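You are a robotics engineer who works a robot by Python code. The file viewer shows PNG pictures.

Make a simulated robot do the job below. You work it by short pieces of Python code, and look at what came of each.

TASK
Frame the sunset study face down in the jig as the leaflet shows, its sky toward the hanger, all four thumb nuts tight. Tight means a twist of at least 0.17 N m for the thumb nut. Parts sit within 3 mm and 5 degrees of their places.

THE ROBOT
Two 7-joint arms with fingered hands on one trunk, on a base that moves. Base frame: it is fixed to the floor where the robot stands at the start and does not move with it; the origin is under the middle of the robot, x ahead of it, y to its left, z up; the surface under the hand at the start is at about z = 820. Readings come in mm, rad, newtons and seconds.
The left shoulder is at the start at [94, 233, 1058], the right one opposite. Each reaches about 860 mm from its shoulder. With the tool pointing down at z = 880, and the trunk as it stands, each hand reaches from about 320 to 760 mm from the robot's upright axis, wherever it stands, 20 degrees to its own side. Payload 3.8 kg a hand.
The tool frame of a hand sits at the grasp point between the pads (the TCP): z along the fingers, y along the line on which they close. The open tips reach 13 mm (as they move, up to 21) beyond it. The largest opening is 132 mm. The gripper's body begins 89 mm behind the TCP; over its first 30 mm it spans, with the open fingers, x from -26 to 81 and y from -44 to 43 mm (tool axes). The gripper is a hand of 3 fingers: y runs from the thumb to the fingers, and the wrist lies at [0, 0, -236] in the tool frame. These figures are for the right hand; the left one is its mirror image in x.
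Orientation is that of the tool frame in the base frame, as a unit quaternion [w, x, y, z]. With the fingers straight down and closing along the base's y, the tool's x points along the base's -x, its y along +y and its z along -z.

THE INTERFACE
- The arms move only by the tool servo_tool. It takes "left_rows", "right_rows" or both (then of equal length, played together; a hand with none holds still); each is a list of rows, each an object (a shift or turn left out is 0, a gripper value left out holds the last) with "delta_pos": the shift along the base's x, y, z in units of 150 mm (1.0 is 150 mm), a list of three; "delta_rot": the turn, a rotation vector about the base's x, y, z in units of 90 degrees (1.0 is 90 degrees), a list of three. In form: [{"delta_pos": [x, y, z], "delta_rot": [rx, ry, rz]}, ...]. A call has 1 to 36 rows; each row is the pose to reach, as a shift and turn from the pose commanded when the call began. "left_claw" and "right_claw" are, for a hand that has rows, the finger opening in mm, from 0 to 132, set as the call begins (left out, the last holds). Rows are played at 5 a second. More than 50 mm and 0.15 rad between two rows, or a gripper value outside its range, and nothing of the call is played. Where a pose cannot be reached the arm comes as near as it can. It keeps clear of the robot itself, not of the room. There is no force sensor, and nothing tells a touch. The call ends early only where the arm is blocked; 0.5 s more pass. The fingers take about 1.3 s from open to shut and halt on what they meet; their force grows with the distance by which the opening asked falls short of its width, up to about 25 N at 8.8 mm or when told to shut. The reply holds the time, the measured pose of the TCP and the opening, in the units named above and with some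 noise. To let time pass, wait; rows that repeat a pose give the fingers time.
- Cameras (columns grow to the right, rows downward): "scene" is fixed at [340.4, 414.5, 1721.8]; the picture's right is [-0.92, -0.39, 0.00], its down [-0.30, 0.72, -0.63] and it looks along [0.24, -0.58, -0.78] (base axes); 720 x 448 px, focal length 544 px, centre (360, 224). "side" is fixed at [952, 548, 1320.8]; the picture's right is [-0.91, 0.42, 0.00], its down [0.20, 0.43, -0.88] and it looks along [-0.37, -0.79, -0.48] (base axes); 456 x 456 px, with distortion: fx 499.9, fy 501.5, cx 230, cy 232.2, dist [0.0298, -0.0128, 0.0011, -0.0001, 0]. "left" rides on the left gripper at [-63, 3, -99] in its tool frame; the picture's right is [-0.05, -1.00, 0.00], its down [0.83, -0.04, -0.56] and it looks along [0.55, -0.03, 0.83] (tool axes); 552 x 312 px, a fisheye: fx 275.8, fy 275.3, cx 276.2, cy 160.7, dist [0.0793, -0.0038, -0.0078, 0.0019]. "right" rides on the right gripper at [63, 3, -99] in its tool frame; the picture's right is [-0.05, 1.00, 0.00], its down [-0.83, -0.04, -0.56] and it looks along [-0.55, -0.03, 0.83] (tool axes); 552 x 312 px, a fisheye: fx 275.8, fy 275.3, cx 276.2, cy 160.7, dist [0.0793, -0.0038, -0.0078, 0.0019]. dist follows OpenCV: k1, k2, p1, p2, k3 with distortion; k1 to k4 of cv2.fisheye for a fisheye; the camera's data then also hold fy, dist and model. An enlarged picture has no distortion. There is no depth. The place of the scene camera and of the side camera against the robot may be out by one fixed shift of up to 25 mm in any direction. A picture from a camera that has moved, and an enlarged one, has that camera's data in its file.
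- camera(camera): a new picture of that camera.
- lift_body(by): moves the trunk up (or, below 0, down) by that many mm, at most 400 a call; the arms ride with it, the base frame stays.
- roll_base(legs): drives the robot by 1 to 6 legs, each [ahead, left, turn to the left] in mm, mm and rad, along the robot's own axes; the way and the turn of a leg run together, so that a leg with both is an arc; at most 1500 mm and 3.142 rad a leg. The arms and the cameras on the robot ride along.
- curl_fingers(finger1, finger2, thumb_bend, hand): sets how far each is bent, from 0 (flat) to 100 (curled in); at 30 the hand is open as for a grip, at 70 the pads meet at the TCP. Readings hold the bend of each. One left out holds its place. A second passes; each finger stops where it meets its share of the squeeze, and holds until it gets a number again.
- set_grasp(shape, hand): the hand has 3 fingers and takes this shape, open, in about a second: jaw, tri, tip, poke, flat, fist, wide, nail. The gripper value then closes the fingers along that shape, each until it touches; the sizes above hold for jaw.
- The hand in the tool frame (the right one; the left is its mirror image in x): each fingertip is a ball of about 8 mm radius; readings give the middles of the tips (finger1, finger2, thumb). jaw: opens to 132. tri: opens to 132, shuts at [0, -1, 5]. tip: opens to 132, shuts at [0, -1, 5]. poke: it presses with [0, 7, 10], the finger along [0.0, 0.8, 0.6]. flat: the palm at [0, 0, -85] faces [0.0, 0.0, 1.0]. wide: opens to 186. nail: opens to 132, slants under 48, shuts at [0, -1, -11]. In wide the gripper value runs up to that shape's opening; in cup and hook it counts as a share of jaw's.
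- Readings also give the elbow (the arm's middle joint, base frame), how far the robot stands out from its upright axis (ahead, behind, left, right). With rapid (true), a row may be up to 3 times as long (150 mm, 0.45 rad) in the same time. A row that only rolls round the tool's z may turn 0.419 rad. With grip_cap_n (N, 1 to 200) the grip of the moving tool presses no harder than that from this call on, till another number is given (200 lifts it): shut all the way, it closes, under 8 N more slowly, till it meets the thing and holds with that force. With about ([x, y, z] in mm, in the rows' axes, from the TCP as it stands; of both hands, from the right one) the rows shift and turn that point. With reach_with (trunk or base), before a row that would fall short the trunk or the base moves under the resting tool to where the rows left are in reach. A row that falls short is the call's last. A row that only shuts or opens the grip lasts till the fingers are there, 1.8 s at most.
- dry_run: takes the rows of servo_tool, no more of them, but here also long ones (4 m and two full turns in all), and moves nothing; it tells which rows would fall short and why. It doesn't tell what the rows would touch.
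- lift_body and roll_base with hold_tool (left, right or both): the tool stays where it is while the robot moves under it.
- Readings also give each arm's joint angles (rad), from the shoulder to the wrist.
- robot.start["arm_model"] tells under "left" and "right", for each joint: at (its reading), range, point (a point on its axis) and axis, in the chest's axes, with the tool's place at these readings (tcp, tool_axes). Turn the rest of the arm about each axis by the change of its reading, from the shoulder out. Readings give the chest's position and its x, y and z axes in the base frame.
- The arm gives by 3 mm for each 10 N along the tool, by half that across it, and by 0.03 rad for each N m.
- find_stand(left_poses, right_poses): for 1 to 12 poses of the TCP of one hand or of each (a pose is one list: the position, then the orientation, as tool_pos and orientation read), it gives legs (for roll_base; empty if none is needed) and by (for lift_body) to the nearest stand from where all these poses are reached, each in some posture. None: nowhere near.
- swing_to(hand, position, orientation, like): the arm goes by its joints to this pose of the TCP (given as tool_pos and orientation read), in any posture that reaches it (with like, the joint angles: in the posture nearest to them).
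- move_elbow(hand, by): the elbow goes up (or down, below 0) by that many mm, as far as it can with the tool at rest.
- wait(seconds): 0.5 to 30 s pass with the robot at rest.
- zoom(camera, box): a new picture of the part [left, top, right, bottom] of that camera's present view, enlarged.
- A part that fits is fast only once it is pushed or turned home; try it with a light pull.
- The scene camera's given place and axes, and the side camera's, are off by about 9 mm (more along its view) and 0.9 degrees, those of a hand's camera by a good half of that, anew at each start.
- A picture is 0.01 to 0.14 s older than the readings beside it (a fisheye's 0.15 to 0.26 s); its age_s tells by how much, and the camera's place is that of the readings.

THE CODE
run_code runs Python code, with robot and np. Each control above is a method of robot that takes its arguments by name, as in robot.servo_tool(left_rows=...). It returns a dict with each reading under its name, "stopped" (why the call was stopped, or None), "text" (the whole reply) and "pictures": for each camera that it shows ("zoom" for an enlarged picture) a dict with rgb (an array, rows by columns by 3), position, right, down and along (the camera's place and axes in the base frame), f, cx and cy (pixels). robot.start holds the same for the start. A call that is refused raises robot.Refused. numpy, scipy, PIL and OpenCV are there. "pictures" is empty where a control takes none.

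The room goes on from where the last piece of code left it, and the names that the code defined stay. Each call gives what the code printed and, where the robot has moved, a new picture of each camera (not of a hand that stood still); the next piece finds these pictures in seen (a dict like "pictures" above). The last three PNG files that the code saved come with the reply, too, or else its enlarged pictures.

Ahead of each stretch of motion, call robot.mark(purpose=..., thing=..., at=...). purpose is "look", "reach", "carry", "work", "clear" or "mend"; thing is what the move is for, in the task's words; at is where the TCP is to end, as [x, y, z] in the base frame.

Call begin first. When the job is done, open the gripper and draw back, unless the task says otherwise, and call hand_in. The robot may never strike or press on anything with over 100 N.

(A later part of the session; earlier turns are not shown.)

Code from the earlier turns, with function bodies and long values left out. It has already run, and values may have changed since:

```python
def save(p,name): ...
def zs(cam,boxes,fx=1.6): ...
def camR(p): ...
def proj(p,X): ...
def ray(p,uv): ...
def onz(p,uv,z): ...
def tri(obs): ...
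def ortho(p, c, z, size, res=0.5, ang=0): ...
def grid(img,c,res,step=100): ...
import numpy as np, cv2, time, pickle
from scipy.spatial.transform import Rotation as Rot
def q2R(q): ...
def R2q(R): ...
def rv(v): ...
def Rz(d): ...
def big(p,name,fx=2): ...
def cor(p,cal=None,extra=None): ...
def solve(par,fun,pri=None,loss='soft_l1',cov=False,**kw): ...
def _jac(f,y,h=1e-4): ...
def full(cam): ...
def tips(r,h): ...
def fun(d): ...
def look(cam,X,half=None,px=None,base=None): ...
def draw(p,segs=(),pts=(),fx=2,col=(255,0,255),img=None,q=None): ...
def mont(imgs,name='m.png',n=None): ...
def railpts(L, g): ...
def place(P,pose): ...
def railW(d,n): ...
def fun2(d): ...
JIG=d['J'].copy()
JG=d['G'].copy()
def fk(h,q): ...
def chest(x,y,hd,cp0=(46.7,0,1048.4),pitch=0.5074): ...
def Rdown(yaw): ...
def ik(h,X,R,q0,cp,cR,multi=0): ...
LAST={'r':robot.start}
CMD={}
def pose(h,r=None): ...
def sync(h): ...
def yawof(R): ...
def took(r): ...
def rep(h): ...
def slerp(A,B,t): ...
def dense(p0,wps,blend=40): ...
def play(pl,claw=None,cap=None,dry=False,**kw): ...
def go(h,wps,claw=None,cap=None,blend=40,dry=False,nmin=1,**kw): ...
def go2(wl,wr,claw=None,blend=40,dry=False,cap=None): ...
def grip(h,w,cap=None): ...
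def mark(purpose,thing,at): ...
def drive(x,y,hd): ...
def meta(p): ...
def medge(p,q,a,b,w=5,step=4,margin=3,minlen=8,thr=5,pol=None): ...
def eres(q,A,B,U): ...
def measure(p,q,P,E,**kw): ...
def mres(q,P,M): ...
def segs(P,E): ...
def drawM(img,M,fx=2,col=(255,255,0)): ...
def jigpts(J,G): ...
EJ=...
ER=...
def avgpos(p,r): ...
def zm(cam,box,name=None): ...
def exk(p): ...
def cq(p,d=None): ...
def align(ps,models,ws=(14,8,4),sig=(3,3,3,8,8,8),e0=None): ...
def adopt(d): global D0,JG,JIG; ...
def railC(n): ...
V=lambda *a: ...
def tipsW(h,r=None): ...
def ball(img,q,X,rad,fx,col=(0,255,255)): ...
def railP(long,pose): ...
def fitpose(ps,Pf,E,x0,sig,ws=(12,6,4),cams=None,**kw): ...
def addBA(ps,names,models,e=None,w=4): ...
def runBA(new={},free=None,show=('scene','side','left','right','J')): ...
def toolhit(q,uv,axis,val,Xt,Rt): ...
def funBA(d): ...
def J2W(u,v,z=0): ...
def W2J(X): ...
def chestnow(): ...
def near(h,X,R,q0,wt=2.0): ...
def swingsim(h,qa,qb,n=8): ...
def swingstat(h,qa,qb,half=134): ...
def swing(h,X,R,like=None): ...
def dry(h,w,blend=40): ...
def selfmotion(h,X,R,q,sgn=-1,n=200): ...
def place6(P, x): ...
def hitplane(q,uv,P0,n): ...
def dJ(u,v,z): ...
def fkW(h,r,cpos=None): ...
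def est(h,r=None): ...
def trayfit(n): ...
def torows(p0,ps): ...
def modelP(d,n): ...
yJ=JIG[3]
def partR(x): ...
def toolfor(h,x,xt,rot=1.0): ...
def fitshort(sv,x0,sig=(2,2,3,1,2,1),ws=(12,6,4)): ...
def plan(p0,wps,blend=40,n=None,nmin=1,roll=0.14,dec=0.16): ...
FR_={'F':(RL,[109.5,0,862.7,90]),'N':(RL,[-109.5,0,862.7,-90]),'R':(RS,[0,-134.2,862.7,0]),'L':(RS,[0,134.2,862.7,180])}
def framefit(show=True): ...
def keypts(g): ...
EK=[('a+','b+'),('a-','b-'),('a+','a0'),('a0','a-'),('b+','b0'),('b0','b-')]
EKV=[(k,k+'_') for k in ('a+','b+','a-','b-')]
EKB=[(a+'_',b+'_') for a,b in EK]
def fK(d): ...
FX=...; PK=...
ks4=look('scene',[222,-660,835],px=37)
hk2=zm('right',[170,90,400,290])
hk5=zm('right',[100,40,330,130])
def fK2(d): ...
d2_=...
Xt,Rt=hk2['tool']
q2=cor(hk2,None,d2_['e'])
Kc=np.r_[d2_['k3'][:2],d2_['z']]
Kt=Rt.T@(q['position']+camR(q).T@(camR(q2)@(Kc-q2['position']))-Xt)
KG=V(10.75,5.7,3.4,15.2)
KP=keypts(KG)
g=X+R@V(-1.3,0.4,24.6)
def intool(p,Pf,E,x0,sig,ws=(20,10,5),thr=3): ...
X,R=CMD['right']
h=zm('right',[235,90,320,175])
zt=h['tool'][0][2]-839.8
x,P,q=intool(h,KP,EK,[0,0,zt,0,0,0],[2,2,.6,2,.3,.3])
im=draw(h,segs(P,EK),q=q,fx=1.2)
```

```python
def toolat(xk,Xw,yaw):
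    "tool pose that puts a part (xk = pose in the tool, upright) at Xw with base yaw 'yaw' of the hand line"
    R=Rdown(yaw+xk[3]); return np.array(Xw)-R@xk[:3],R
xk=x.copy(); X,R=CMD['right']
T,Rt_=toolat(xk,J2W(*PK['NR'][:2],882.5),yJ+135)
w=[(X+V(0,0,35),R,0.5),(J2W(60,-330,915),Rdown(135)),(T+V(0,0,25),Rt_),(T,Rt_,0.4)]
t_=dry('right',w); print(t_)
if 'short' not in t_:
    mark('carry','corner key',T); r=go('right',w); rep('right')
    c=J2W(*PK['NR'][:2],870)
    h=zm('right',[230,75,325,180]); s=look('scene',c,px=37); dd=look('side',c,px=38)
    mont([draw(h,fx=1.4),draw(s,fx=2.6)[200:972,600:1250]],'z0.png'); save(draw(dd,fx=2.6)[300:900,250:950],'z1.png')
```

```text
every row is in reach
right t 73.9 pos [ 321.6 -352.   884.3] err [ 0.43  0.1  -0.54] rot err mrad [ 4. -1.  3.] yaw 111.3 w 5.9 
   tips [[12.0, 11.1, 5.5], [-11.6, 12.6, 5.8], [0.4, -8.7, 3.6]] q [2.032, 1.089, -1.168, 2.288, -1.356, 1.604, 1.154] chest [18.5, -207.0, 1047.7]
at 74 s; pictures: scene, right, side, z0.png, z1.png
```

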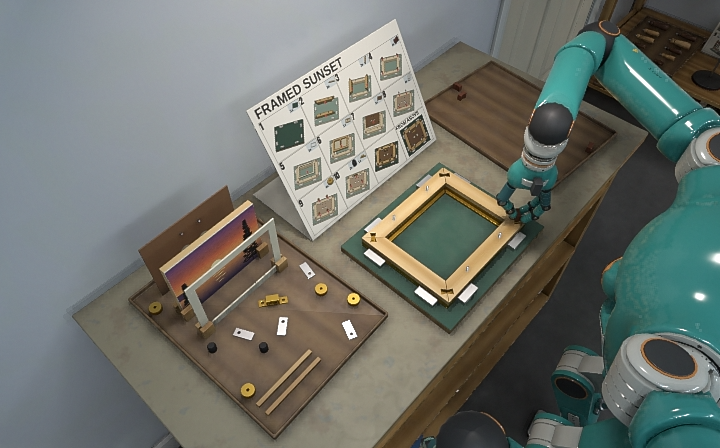

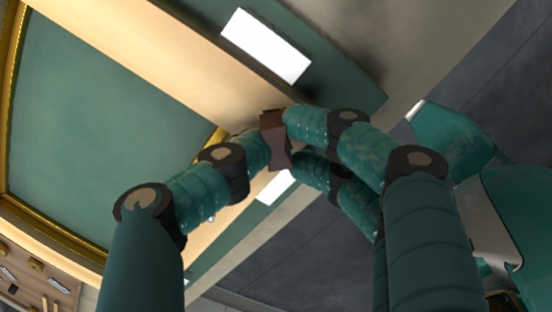

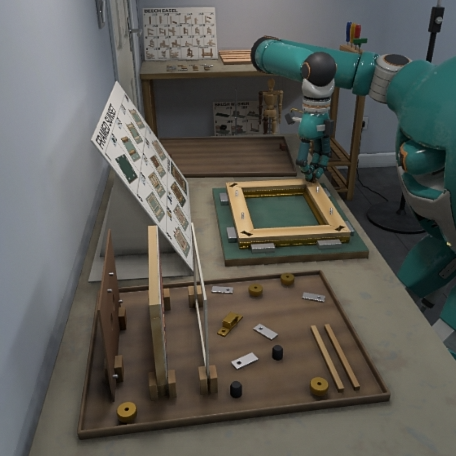

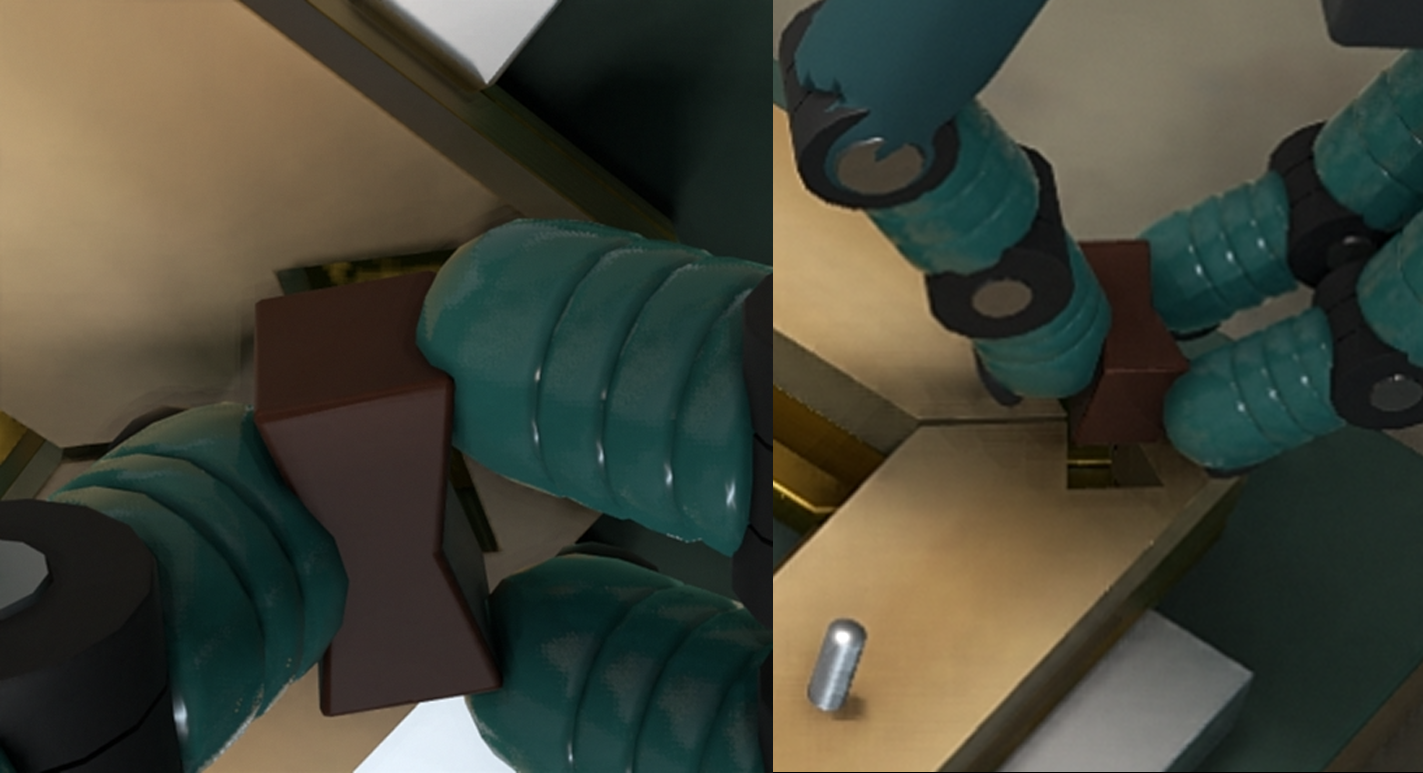

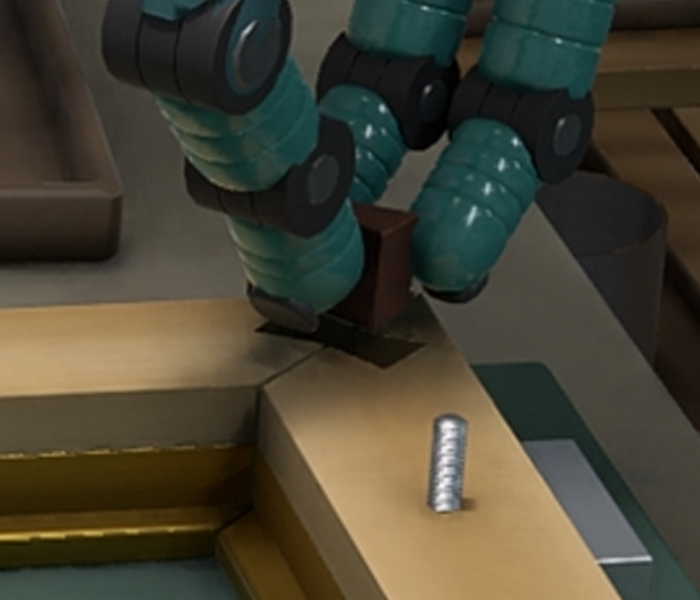

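```python
def framemodels():
    return [(place6(FR_[n][0],np.r_[FX[n],0,0]),ER) for n in FX]+[(jigpts(JIG,JG),EJ)]
def alignhand(cam,boxes,ws=(14,8,4)):
    ps=[zm(cam,b) for b in boxes]; e,Ms,r=align(ps,framemodels(),ws=ws,sig=(1.5,1.5,1.5,4,4,4)); print('hand cam offset',e,len(r),round(float(np.median(np.abs(r))),2)); return e
e=alignhand('right',[[100,0,330,170],[0,100,330,290],[200,50,340,215]])
def fitpts(obs,Pf,x0,sig,s=1.5):
    def f(d):
        P=Pf(d['x']); return np.concatenate([(proj(q,[P[k] for k in ob])*sc-V(*o)-np.array(list(ob.values()))).ravel()/s for q,sc,o,ob in obs])
    d,sd=solve({'x':x0},f,{'x':(x0,sig)},cov=True); print('fit',d['x'],'sd',sd['x'],'res',np.round(f(d)*s,0)); return d['x']
qh=cor(h,None,e)
obs=[(qh,1.4,(0,0),{'a+':(258,418),'b+':(450,385),'a-':(325,716),'b-':(502,686),'b0':(440,552),'a+_':(256,301),'b+_':(432,270)}),
(cq(s),2.6,(600-773,200),{'b+':(1149,240),'b-':(1187,368),'a-':(1104,371),'b0':(1152,312),'a-_':(1080,443),'b-_':(1160,441)}),
(cq(dd),2.6,(250,300),{'a-':(385,230),'b-':(417,213),'a-_':(373,330),'b-_':(410,305)})]
x=fitpts(obs,lambda x:place6(KP,x),V(*PK['NR'][:2],882,-45,0,0),[3,3,3,5,10,10],s=2)
P=place6(KP,x); print('bottom centre',W2J((P['a0_']+P['b0_'])/2),PK['NR'])
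S_=segs(P,EK+EKB+EKV); SF=sum([segs(*m) for m in framemodels()],[])
mont([draw(h,SF,fx=1.2,q=qh,col=(0,255,255),img=draw(h,S_,fx=1.2,q=qh)),draw(s,S_,fx=2.6)[200:860,700:1150]],'z0.png')
```

```text
hand cam offset [-0.23  0.48 -0.82  2.97 -1.62 -1.43] 86 0.27
fit [ -91.5  -118.57  884.1   -42.79    2.3    -1.26] sd [0.06 0.06 0.1  0.28 0.41 0.42] res [-4.  1.  1. -0. -1. -2. -1. -1. -1. -3.  0.  4.  1.  3.  1. -1.  5.  1.  3.  1.  2. -8. -6.  1. -1. -0. -0.  3.  4. -1.  0. -3. -1.  1.]
bottom centre [ -90.84 -118.35  868.92] [ -92.89 -117.74  862.71]
at 74 s; pictures: z0.png
```

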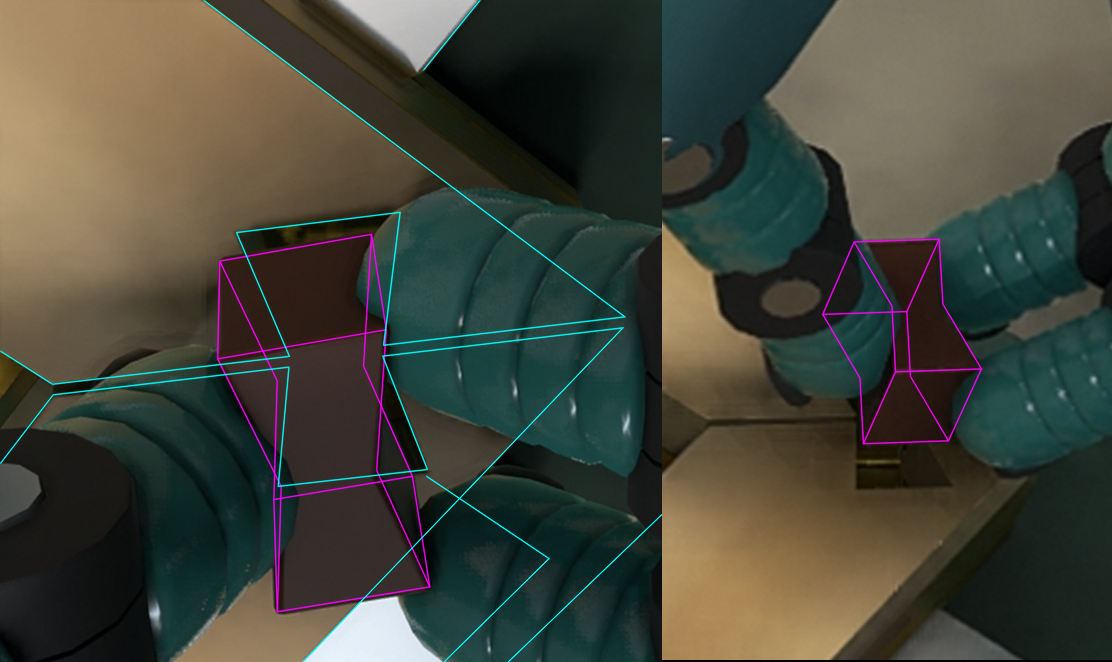

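```python
def tocam(q,x): return camR(q)@(J2W(*x[:3])-q['position']),camR(q)@partR(x)
def fromcam(q,c):
    X=W2J(q['position']+camR(q).T@c[0]); R=Rz(-JIG[3])@camR(q).T@c[1]; yaw=np.degrees(np.arctan2(R[1,0]-R[0,1],R[0,0]+R[1,1])); v=np.degrees(Rot.from_matrix(Rz(-yaw)@R).as_rotvec()); return np.r_[X,yaw,v[:2]]
KC=tocam(qh,x); href=h
def shiftcheck(h,href,box):
    a=cv2.cvtColor(href['rgb'],cv2.COLOR_RGB2GRAY).astype(np.float32); b=cv2.cvtColor(h['rgb'],cv2.COLOR_RGB2GRAY).astype(np.float32)
    x0,y0,x1,y1=box; m=cv2.matchTemplate(b[max(0,y0-25):y1+25,x0-25:x1+25],a[y0:y1,x0:x1],cv2.TM_CCOEFF_NORMED); _,mx,_,l=cv2.minMaxLoc(m); return l[0]-25,l[1]-25,round(mx,2)
def keynow(c,show=True):
    e=alignhand('right',[[100,0,330,170],[0,100,330,290],[200,50,340,215]],ws=(12,6,3))
    h=zm('right',[230,75,325,180]); q=cor(h,None,e); x=fromcam(q,KC); P=place6(KP,x); b=W2J((P['a0_']+P['b0_'])/2)
    print('key',x,'bottom-pocket',b-PK[c],'slip px',shiftcheck(h,href,(190,280,370,520)))
    if show:
        s=look('scene',J2W(*PK[c][:2],870),px=37); dd=look('side',J2W(*PK[c][:2],870),px=38); S_=segs(P,EK+EKB+EKV)
        mont([draw(h,segs(P,EK+EKV),fx=1.1,q=q),draw(s,fx=2.6)[280:887,720:1180],draw(dd,fx=2.6)[300:907,350:850]],'z0.png')
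    return x
b=toolfor('right',x,[*PK['NR'][:2],879.3,-45,0,0])
r=go('right',[b+(0.1,)],nmin=3)
x=keynow('NR')
```

```text
hand cam offset [-0.01  1.03  0.24  5.81 -4.88 -7.  ] 82 0.33
key [ -92.36 -118.42  878.58  -44.54    0.18   -0.19] bottom-pocket [ 0.6  -0.68  0.67] slip px (0, 0, 0.92)
at 75 s; pictures: scene, right, side, z0.png
```

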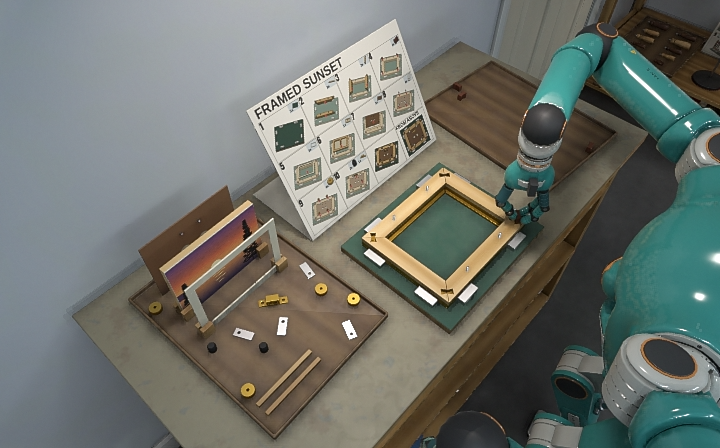

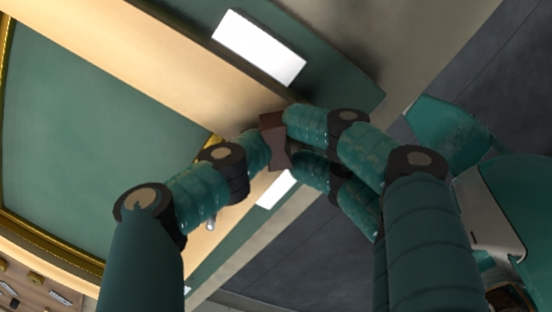

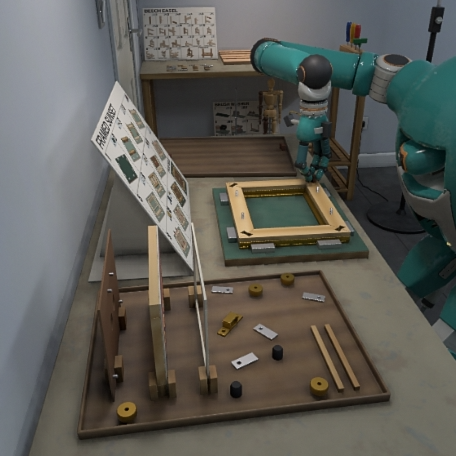

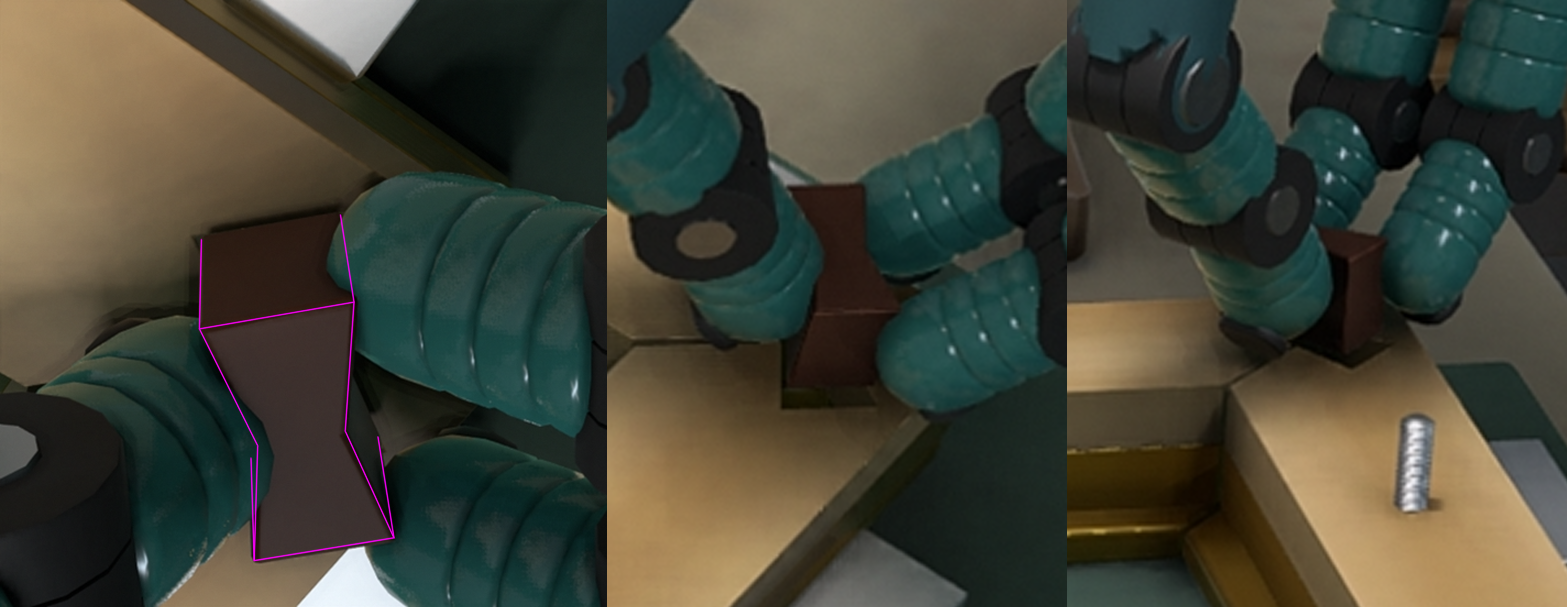

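```python
a=toolfor('right',x,[*PK['NR'][:2],878.6,-45,0,0]); b=toolfor('right',x,[*PK['NR'][:2],874.8,-45,0,0])
mark('work','corner key',b[0])
r=go('right',[a+(0.03,),b+(0.04,)],blend=0.3,nmin=4); print(r['right_grip_width'],r['right_fingertips'])
x=keynow('NR')
```

```text
7.2 [[12.0, 11.1, 5.5], [-12.0, 11.6, 4.4], [-0.1, -9.1, 2.1]]
hand cam offset [-0.77  0.05 -0.6   2.75 -0.57  2.16] 84 0.19
key [ -92.76 -117.72  877.16  -45.35    0.04   -0.03] bottom-pocket [ 0.14  0.02 -0.74] slip px (4, 1, 0.88)
at 76 s; pictures: scene, side, z0.png
```

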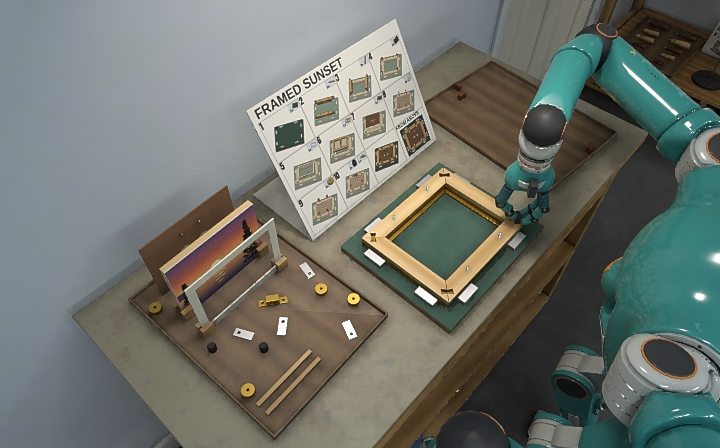

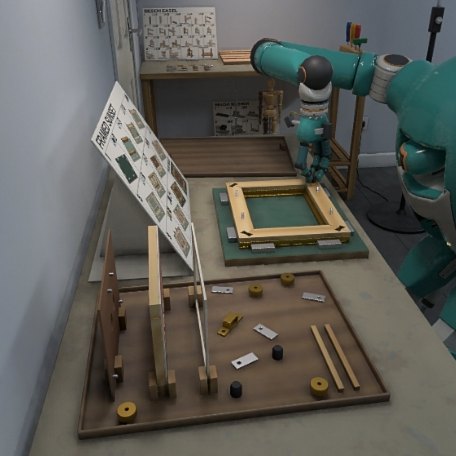

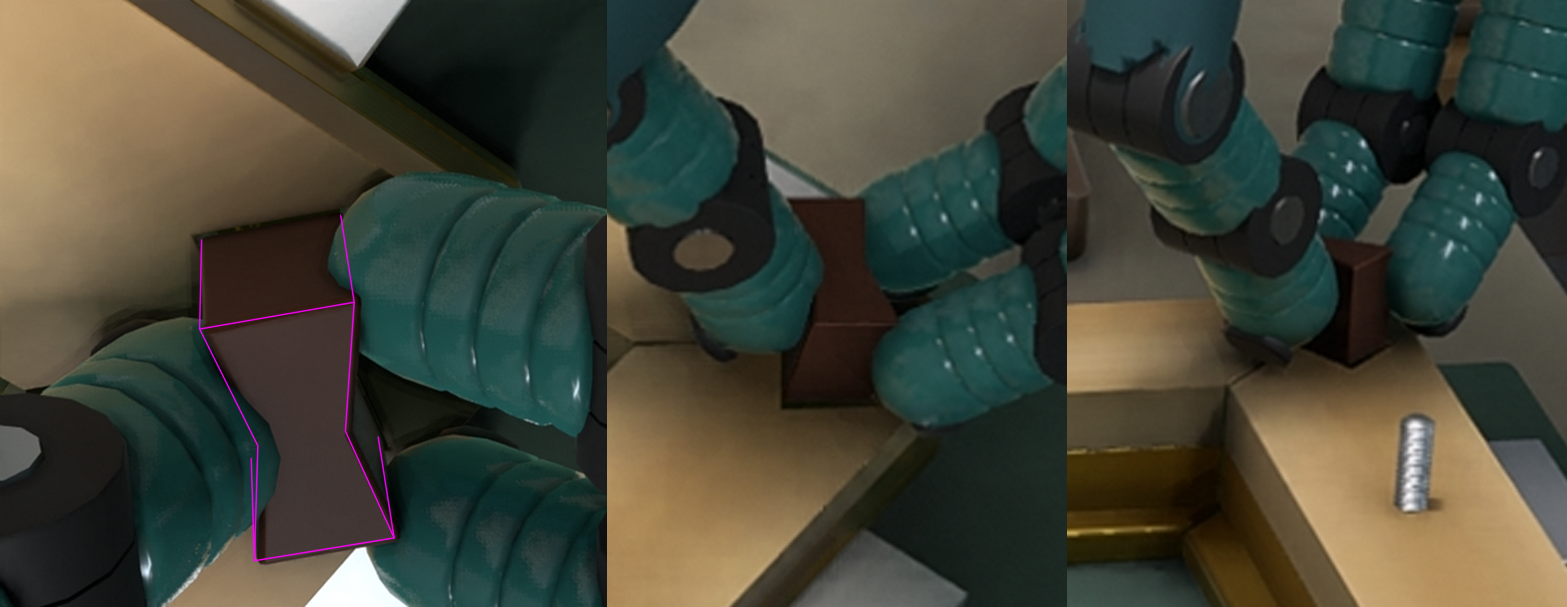

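```python
X,R=CMD['right']; mark('clear','corner key',X+V(0,0,5))
r=play({'right':[(X,R),(X+V(0,0,1.5),R),(X+V(0,0,4),R),(X+V(0,0,5),R)]},{'right':20}); print(r['right_grip_width'])
def view3(c,z=866):
    h=zm('right',[230,75,325,180]); s=look('scene',J2W(*c[:2],z),px=37); dd=look('side',J2W(*c[:2],z),px=38)
    mont([draw(h,fx=1.1),draw(s,fx=2.6)[280:887,720:1180],draw(dd,fx=2.6)[300:907,350:850]],'z0.png'); return h,s,dd
_=view3(PK['NR'])
```

```text
21.5
at 79 s; pictures: scene, right, side, z0.png
```

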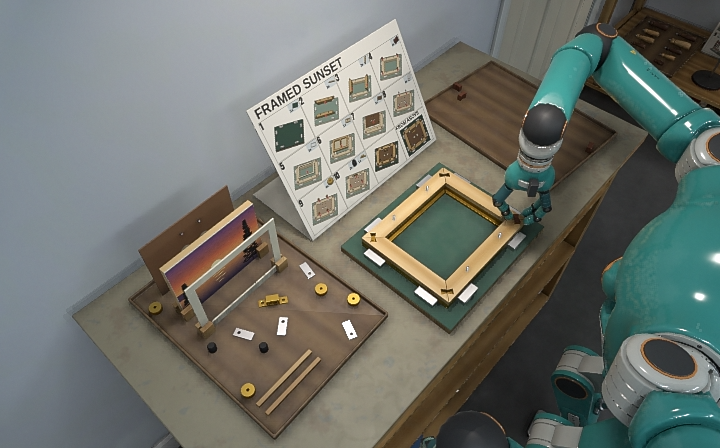

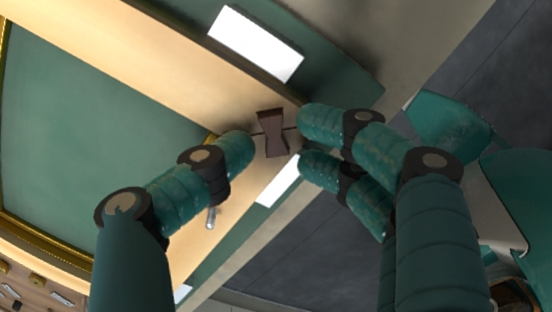

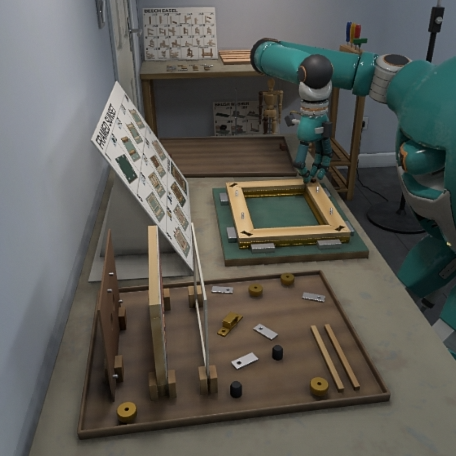

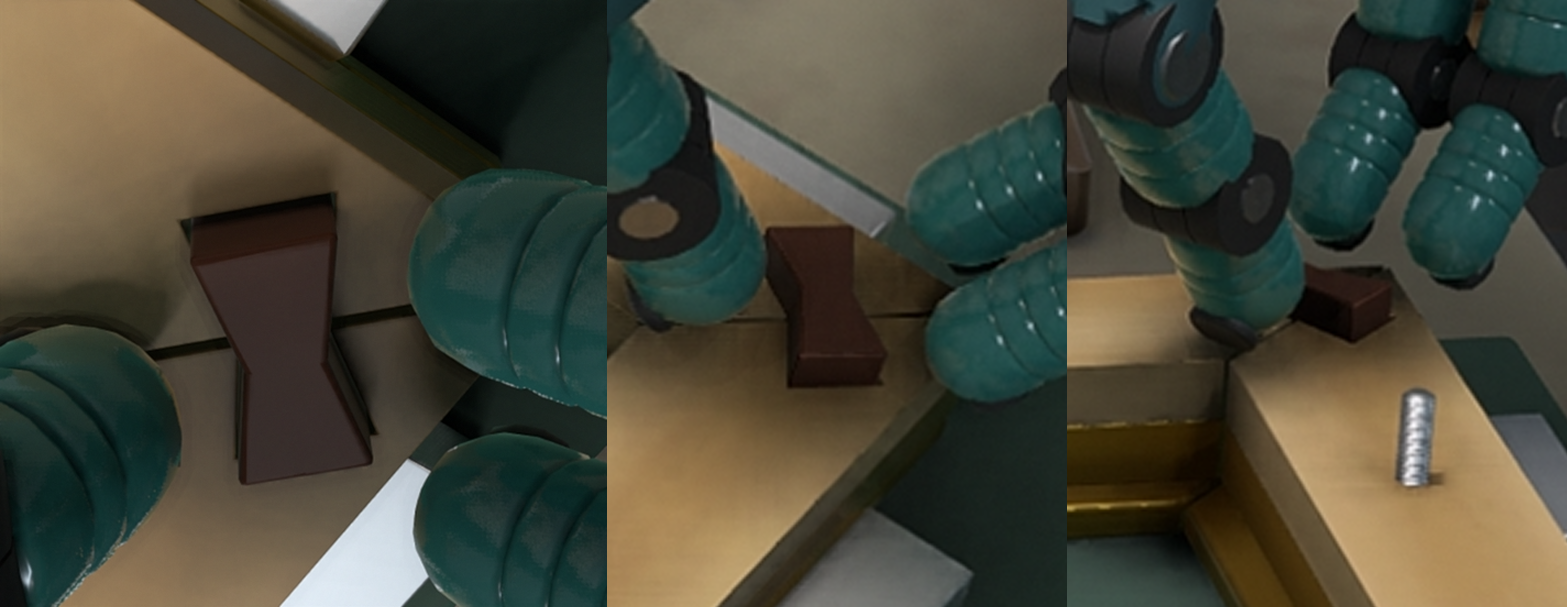

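```python
h,s,dd=_
e=alignhand('right',[[100,0,330,170],[0,100,330,290],[200,50,340,215]],ws=(12,6,3)); qh=cor(h,None,e)
obs=[(qh,1.1,(0,0),{'a+':(191,262),'b+':(337,234),'a-':(240,484),'b-':(373,463),'a0':(244,372),'b0':(331,362)}),
(cq(s),2.6,(720-607,280),{'a+':(766,227),'b+':(854,226),'b-':(887,355),'a-':(797,357)}),
(cq(dd),2.6,(350-1067,300),{'a-':(1354,306),'b-':(1393,286)})]
x=fitpts(obs,lambda x:place6(KP,x),V(*PK['NR'][:2],868,-45,0,0),[3,3,3,5,3,3],s=2)
# pocket depth from the open near-left pocket / the wood layer
d2=look('side',J2W(109,134,855),px=20); q=cq(d2)
save(draw(d2,[(J2W(109.6,134.3,z),J2W(100,134.3,z)) for z in (862.75,852.75,837.3)],fx=1.5),'z0.png')
```

```text
hand cam offset [ 0.07  0.41  0.25  2.19 -2.01 -1.23] 124 0.3
fit [ -93.   -117.73  868.33  -45.96    0.46   -0.56] sd [0.07 0.08 0.13 0.36 1.1  0.66] res [ 0. -1. -1.  3.  1. -0. -1. -0.  1.  1. -4. -2.  2.  1.  0.  1.  1.  0.  4. -1. -2.  1. -1. -1.]
at 79 s; pictures: z0.png
```

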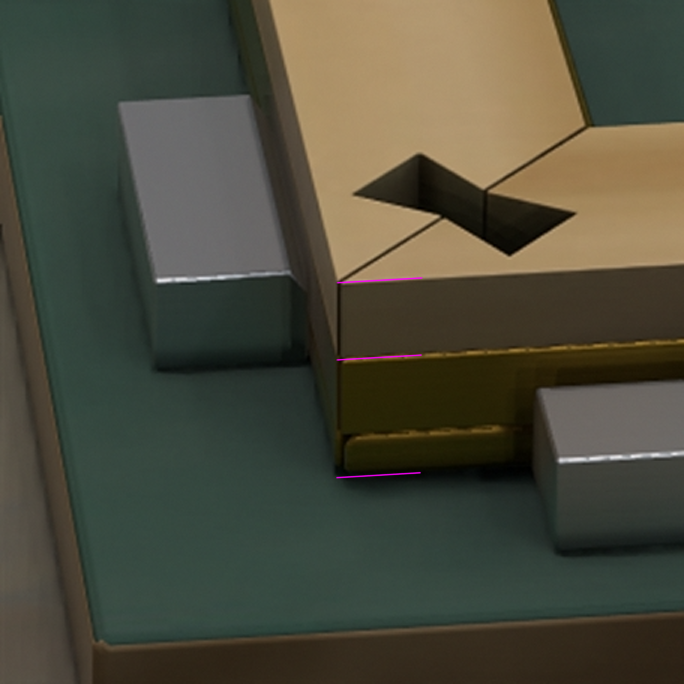

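```python
X,R=CMD['right']; top=J2W(*PK['NR'][:2],868.3); g=top+R[:,1]*8+V(0,0,12.7)
mark('work','corner key',g)
r=go('right',[(X+V(0,0,10),R,0.3)],nmin=2)
r=go('right',[(g+V(0,0,6),R,0.1),(g+V(0,0,-3.5),R,0.07)],claw=0,blend=3); rep('right')
h,s,dd=view3(PK['NR'])
```

```text
right t 81.1 pos [ 317.2 -352.5  882.3] err [4.13 0.89 4.43] rot err mrad [  0. -16.   5.] yaw 108.8 w 0.0 
   tips [[11.7, 3.1, 3.9], [-12.2, 5.9, 4.1], [-0.1, -8.0, 4.3]] q [2.018, 1.091, -1.162, 2.279, -1.33, 1.607, 1.189] chest [18.7, -206.7, 1047.8]
at 81 s; pictures: scene, right, side, z0.png
```

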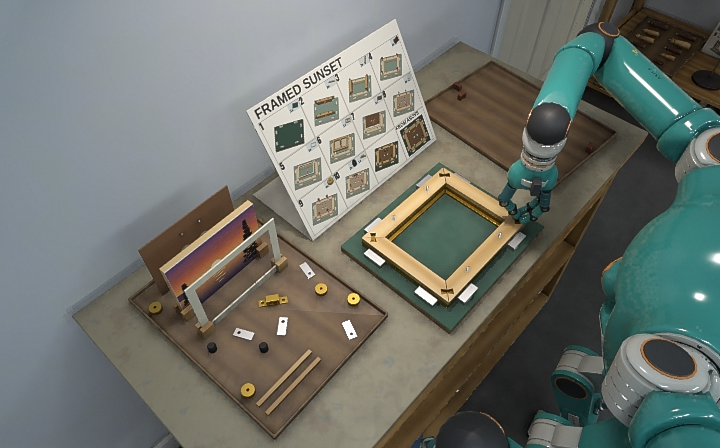

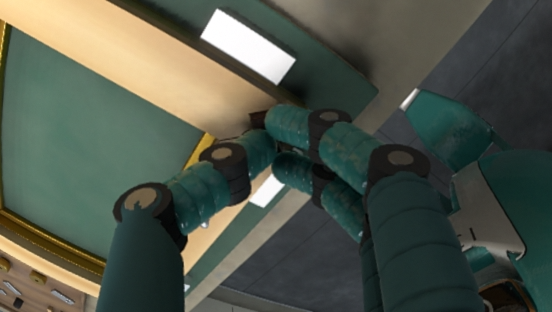

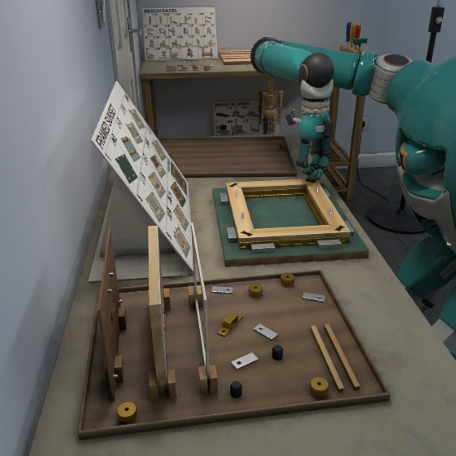

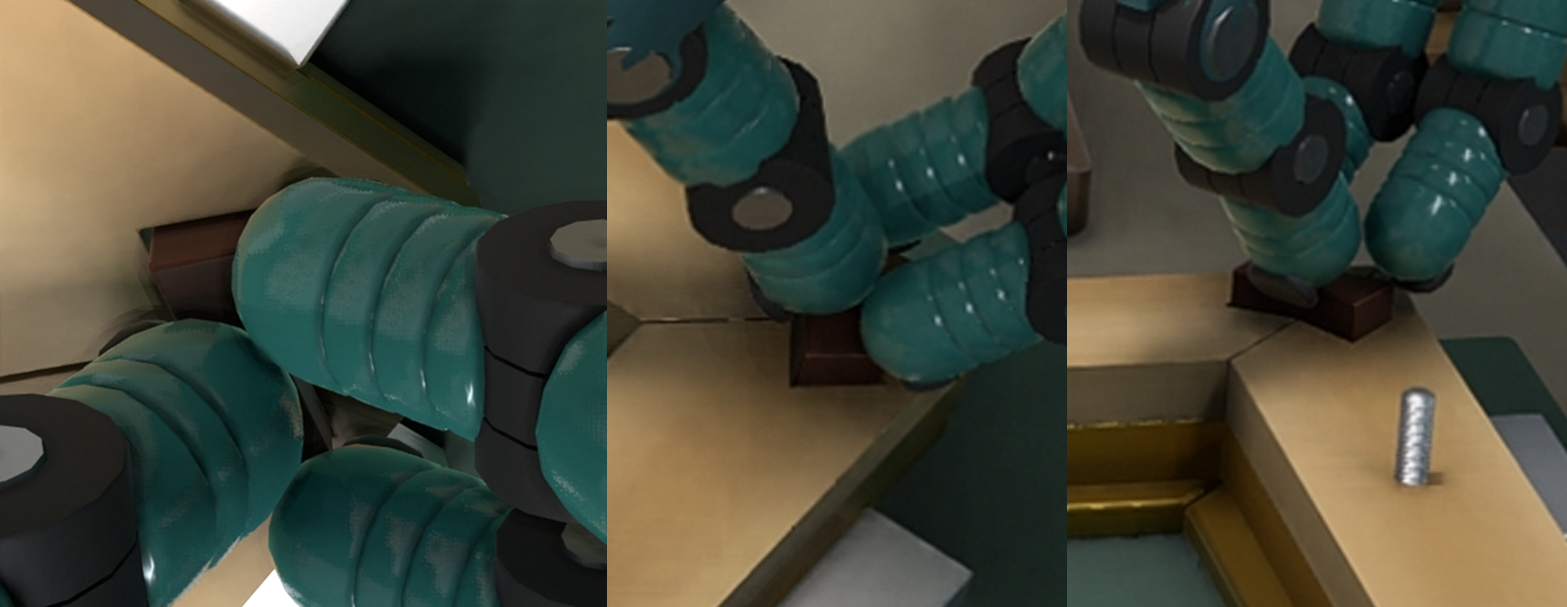

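```python
# keys and tray rim from the scene camera
ks=zm('scene',[440,70,486,108]); KZ=839.8
def keyfit_tray(p,x0): 
    x,Ms=fitpose([p],lambda x:place(KP,np.r_[x[:2],KZ,x[2]]),EK,x0,[4,4,5],ws=(8,5,3),thr=2); return x
K={'k1':keyfit_tray(ks,[544.8,-732,65.4]),'k2':keyfit_tray(ks,[566.8,-764.4,-21.8])}
q=cq(ks4); P4=np.array([onz(q,V(*u)/1.2,KZ) for u in ((476,231),(509,243),(489,280),(455,267))]); print(P4)
dv=(P4[0]+P4[1]-P4[2]-P4[3]); K['k4']=keyfit_tray(ks4,[*P4.mean(0)[:2],np.degrees(np.arctan2(dv[1],dv[0]))])
def kt(n,X): return Rz(-K[n][2])@(np.array(X)-np.r_[K[n][:2],0])
print('near rim',[kt('k4',onz(q,V(*u)/1.2,833)) for u in ((480,316),(540,268))])
q=cq(hk5); print('far rim',[kt('k2',onz(q,V(*u),833)) for u in ((120,305),(240,288))])
X,R=CMD['right']
for n,yw in (('k2',K['k2'][2]+180),('k1',K['k1'][2]),('k4',K['k4'][2]+180),('k4',K['k4'][2]+360)):
    c=np.r_[K[n][:2],0]; Rk=Rdown(yw); print(n,round(yw),dry('right',[(X+V(0,0,25),R),(c+V(-10,25,900),Rk),(c+V(0,0,842),Rk)]))
mont([draw(ks,segs(place(KP,np.r_[K['k1'][:2],KZ,K['k1'][2]]),EK)+segs(place(KP,np.r_[K['k2'][:2],KZ,K['k2'][2]]),EK),fx=1),draw(ks4,segs(place(KP,np.r_[K['k4'][:2],KZ,K['k4'][2]]),EK),fx=1)],'z0.png')
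```

```text
fit [ 544.65 -731.84   64.67] sd [0.07 0.1  0.44] n [6] med 0.28
fit [ 566.66 -764.13  -21.17] sd [0.1  0.08 0.6 ] n [6] med 0.33
[[ 212.15 -678.09  839.8 ]
 [ 201.29 -676.55  839.8 ]
 [ 204.77 -656.06  839.8 ]
 [ 215.91 -657.89  839.8 ]]
fit [ 208.55 -667.44 -100.37] sd [0.09 0.17 0.64] n [6] med 0.19
near rim [array([-20.4 ,  -8.45, 833.  ]), array([ 12.65, -17.5 , 833.  ])]
far rim [array([ 15.06,   5.85, 833.  ]), array([ 12.79, -23.75, 833.  ])]
k2 159 every row is in reach
k1 65 every row is in reach
k4 80 every row is in reach
k4 260 every row is in reach
at 81 s; pictures: scene, side, z0.png
```

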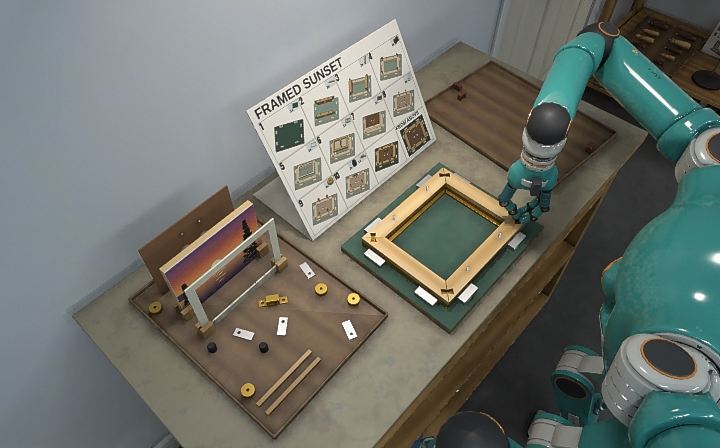

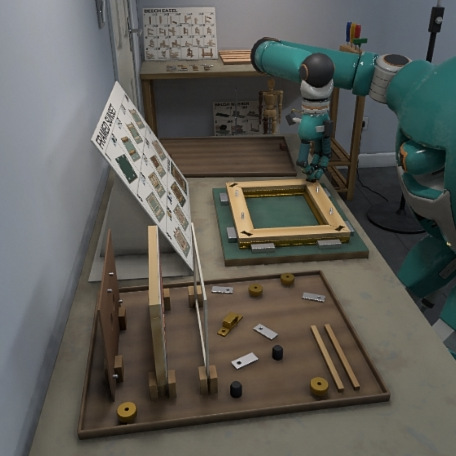

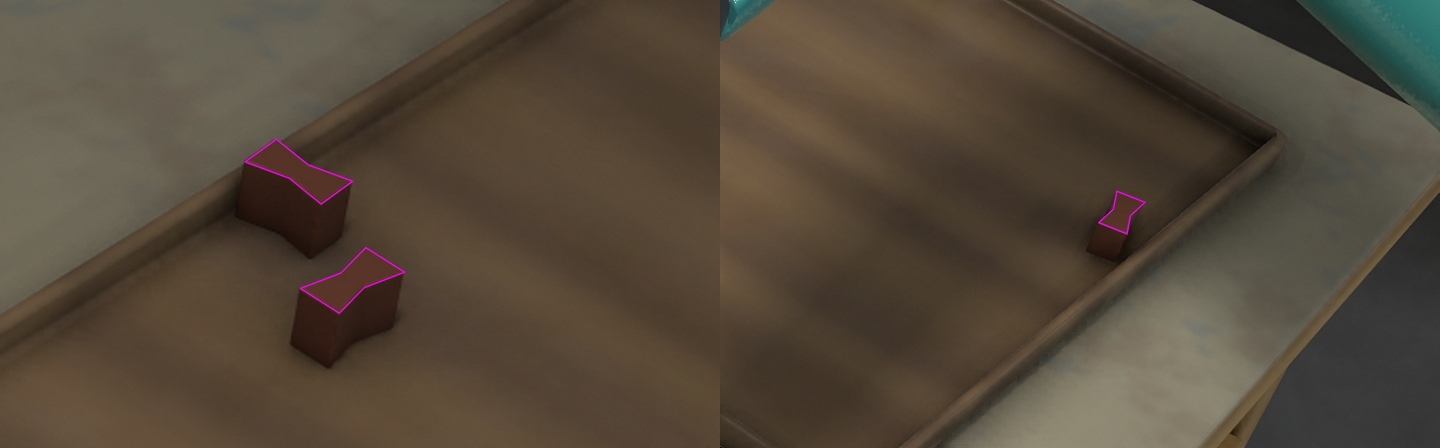

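```python
X,R=CMD['right']; c=np.r_[K['k2'][:2],0]; Rk=Rdown(K['k2'][2]+180)
mark('clear','corner key',X+V(0,0,35))
r=go('right',[(X+V(0,0,35),R)])
mark('reach','corner key',c+V(0,0,862))
r=took(robot.set_grasp(shape='nail',hand='right')); print(r['right_fingertips'],r['right_grip_width'])
w=[(c+V(-15,35,895),Rk),(c+V(0,0,862),Rk,0.5)]
t_=dry('right',w); print(t_)
if 'short' not in t_:
    r=go('right',w,claw=22,blend=25); rep('right')
    hk2=zm('right',[170,70,400,270]); s=look('scene',c+V(0,0,855),px=37); dd=look('side',c+V(0,0,860),px=30)
    mont([draw(hk2,fx=1.3),draw(s,fx=1.6)[:,250:900]],'z0.png')
```

```text
[[12.6, 67.4, 6.8], [-13.0, 69.3, 6.7], [-0.1, -70.6, 5.8]] 122.7
every row is in reach
right t 87.1 pos [ 564.6 -763.3  859.6] err [-2.06  0.83 -2.4 ] rot err mrad [ 1. -4. -3.] yaw 158.7 w 22.6 
   tips [[12.0, 19.9, -10.6], [-12.2, 18.6, -11.0], [-0.1, -19.8, -11.8]] q [1.967, 0.93, -1.107, 0.202, -1.731, 1.653, -1.634] chest [19.2, -206.3, 1049.2]
at 87 s; pictures: scene, right, side, z0.png
```

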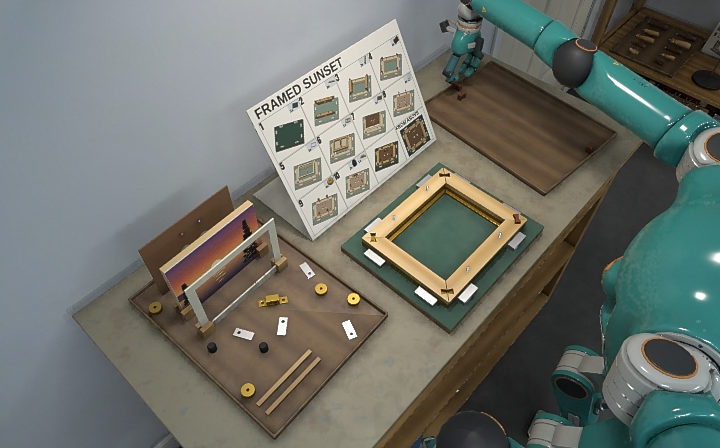

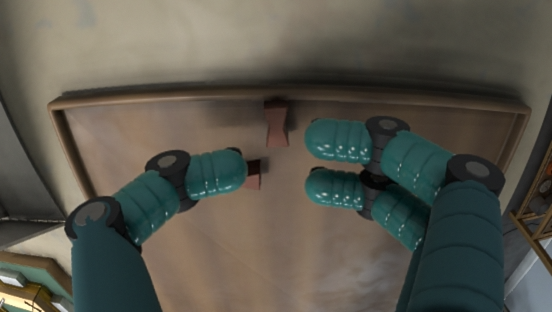

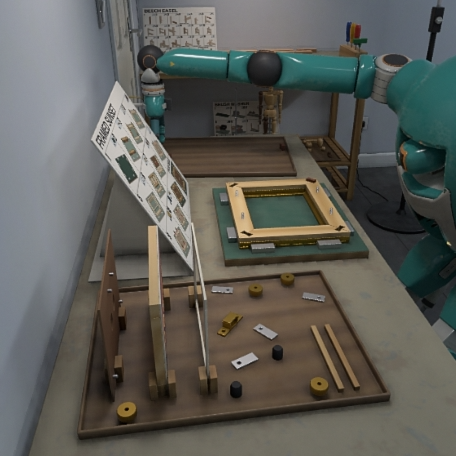

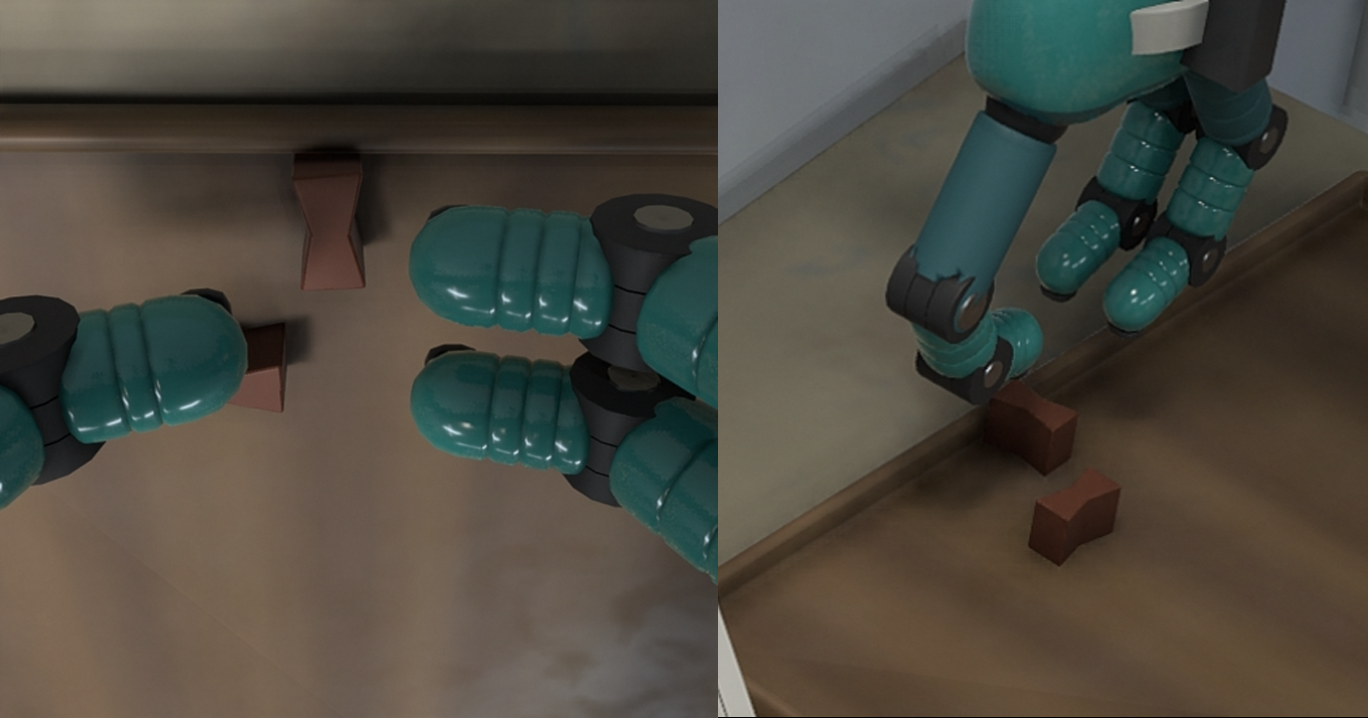

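```python
Xt,Rt=hk2['tool']; q=cor(hk2)
n1=zm('right',[290,105,350,165]); n2=zm('right',[290,150,350,210]); n3=zm('right',[205,130,265,190]); h=zm('right',[235,75,320,160])
zt=Xt[2]-KZ; print(zt)
x,P,q=intool(h,KP,EK,[0,0,zt,0,0,0],[3,3,.7,2,.3,.3])
mont([draw(n1,fx=.8),draw(n2,fx=.8),draw(n3,fx=.8),draw(h,segs(P,EK),q=q,fx=.8)],'z0.png')
for nm,uv,xx in (('f1',(432,214),16),('f2',(428,354),-8),('f2b',(466,346),-7),('th',(230,301),4)): print(nm,toolhit(cor(hk2),V(*uv)/1.3,0,xx,Xt,Rt))
# rim height: same edge in hand and scene cameras
s2=zm('scene',[440,70,486,108]); 
for z in (831,833,835,837): print(z,kt('k2',onz(cor(hk2),V(330,128)/1.3,z)),kt('k2',onz(cq(s),(V(1150,328)-[718-250,0])/1.6,z)))
```

```text
19.591511405580604
fit [ 0.4   0.07 20.42  0.19 -0.02 -0.18] sd [0.17 0.02 0.32 0.15 0.29 0.25] n [6] med 0.23
f1 [16.   14.28 -5.3 ]
f2 [-8.   14.15 -3.73]
f2b [-7.   19.86 -3.54]
th [  4.   -14.24  -5.06]
831 [ 14.17  -2.05 831.  ] [  4.46 -59.45 831.  ]
833 [ 14.87  -2.1  833.  ] [  3.05 -57.05 833.  ]
835 [ 15.58  -2.15 835.  ] [  1.63 -54.65 835.  ]
837 [ 16.28  -2.19 837.  ] [  0.22 -52.25 837.  ]
at 87 s; pictures: z0.png
```

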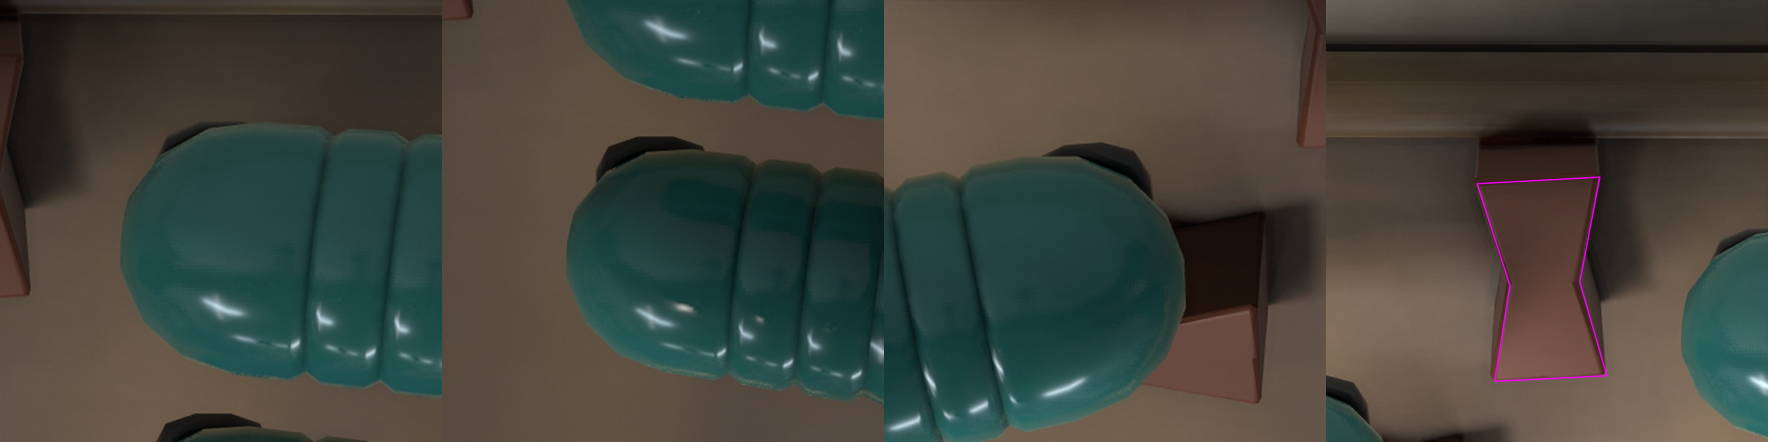

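```python
X,R=CMD['right']; g=X+R@V(0,0,25.3)
mark('reach','corner key',g)
r=go('right',[(g,R,0.2)]); rep('right')
h=zm('right',[235,100,320,185]); zt=h['tool'][0][2]-KZ; print(zt)
x,P,q=intool(h,KP,EK,[0,0,zt,0,0,0],[3,3,.7,2,.3,.3])
s=look('scene',c+V(0,0,845),px=37)
mont([draw(h,segs(P,EK),q=q,fx=1),draw(s,fx=2)[200:752,450:1000]],'z0.png')
```

```text
right t 88.6 pos [ 566.7 -764.1  836.5] err [ 0.04  0.03 -0.2 ] rot err mrad [ 1. -4. -3.] yaw 158.7 w 22.6 
   tips [[12.0, 19.9, -10.6], [-12.2, 18.6, -11.0], [-0.1, -19.8, -11.8]] q [1.915, 0.927, -1.072, 0.229, -1.742, 1.618, -1.62] chest [17.2, -207.5, 1049.9]
-3.608488594419441
fit [-1.17  0.09 -3.59 -0.34 -0.06 -0.07] sd [0.21 0.02 0.32 0.17 0.29 0.25] n [6] med 0.42
at 89 s; pictures: scene, right, side, z0.png
```

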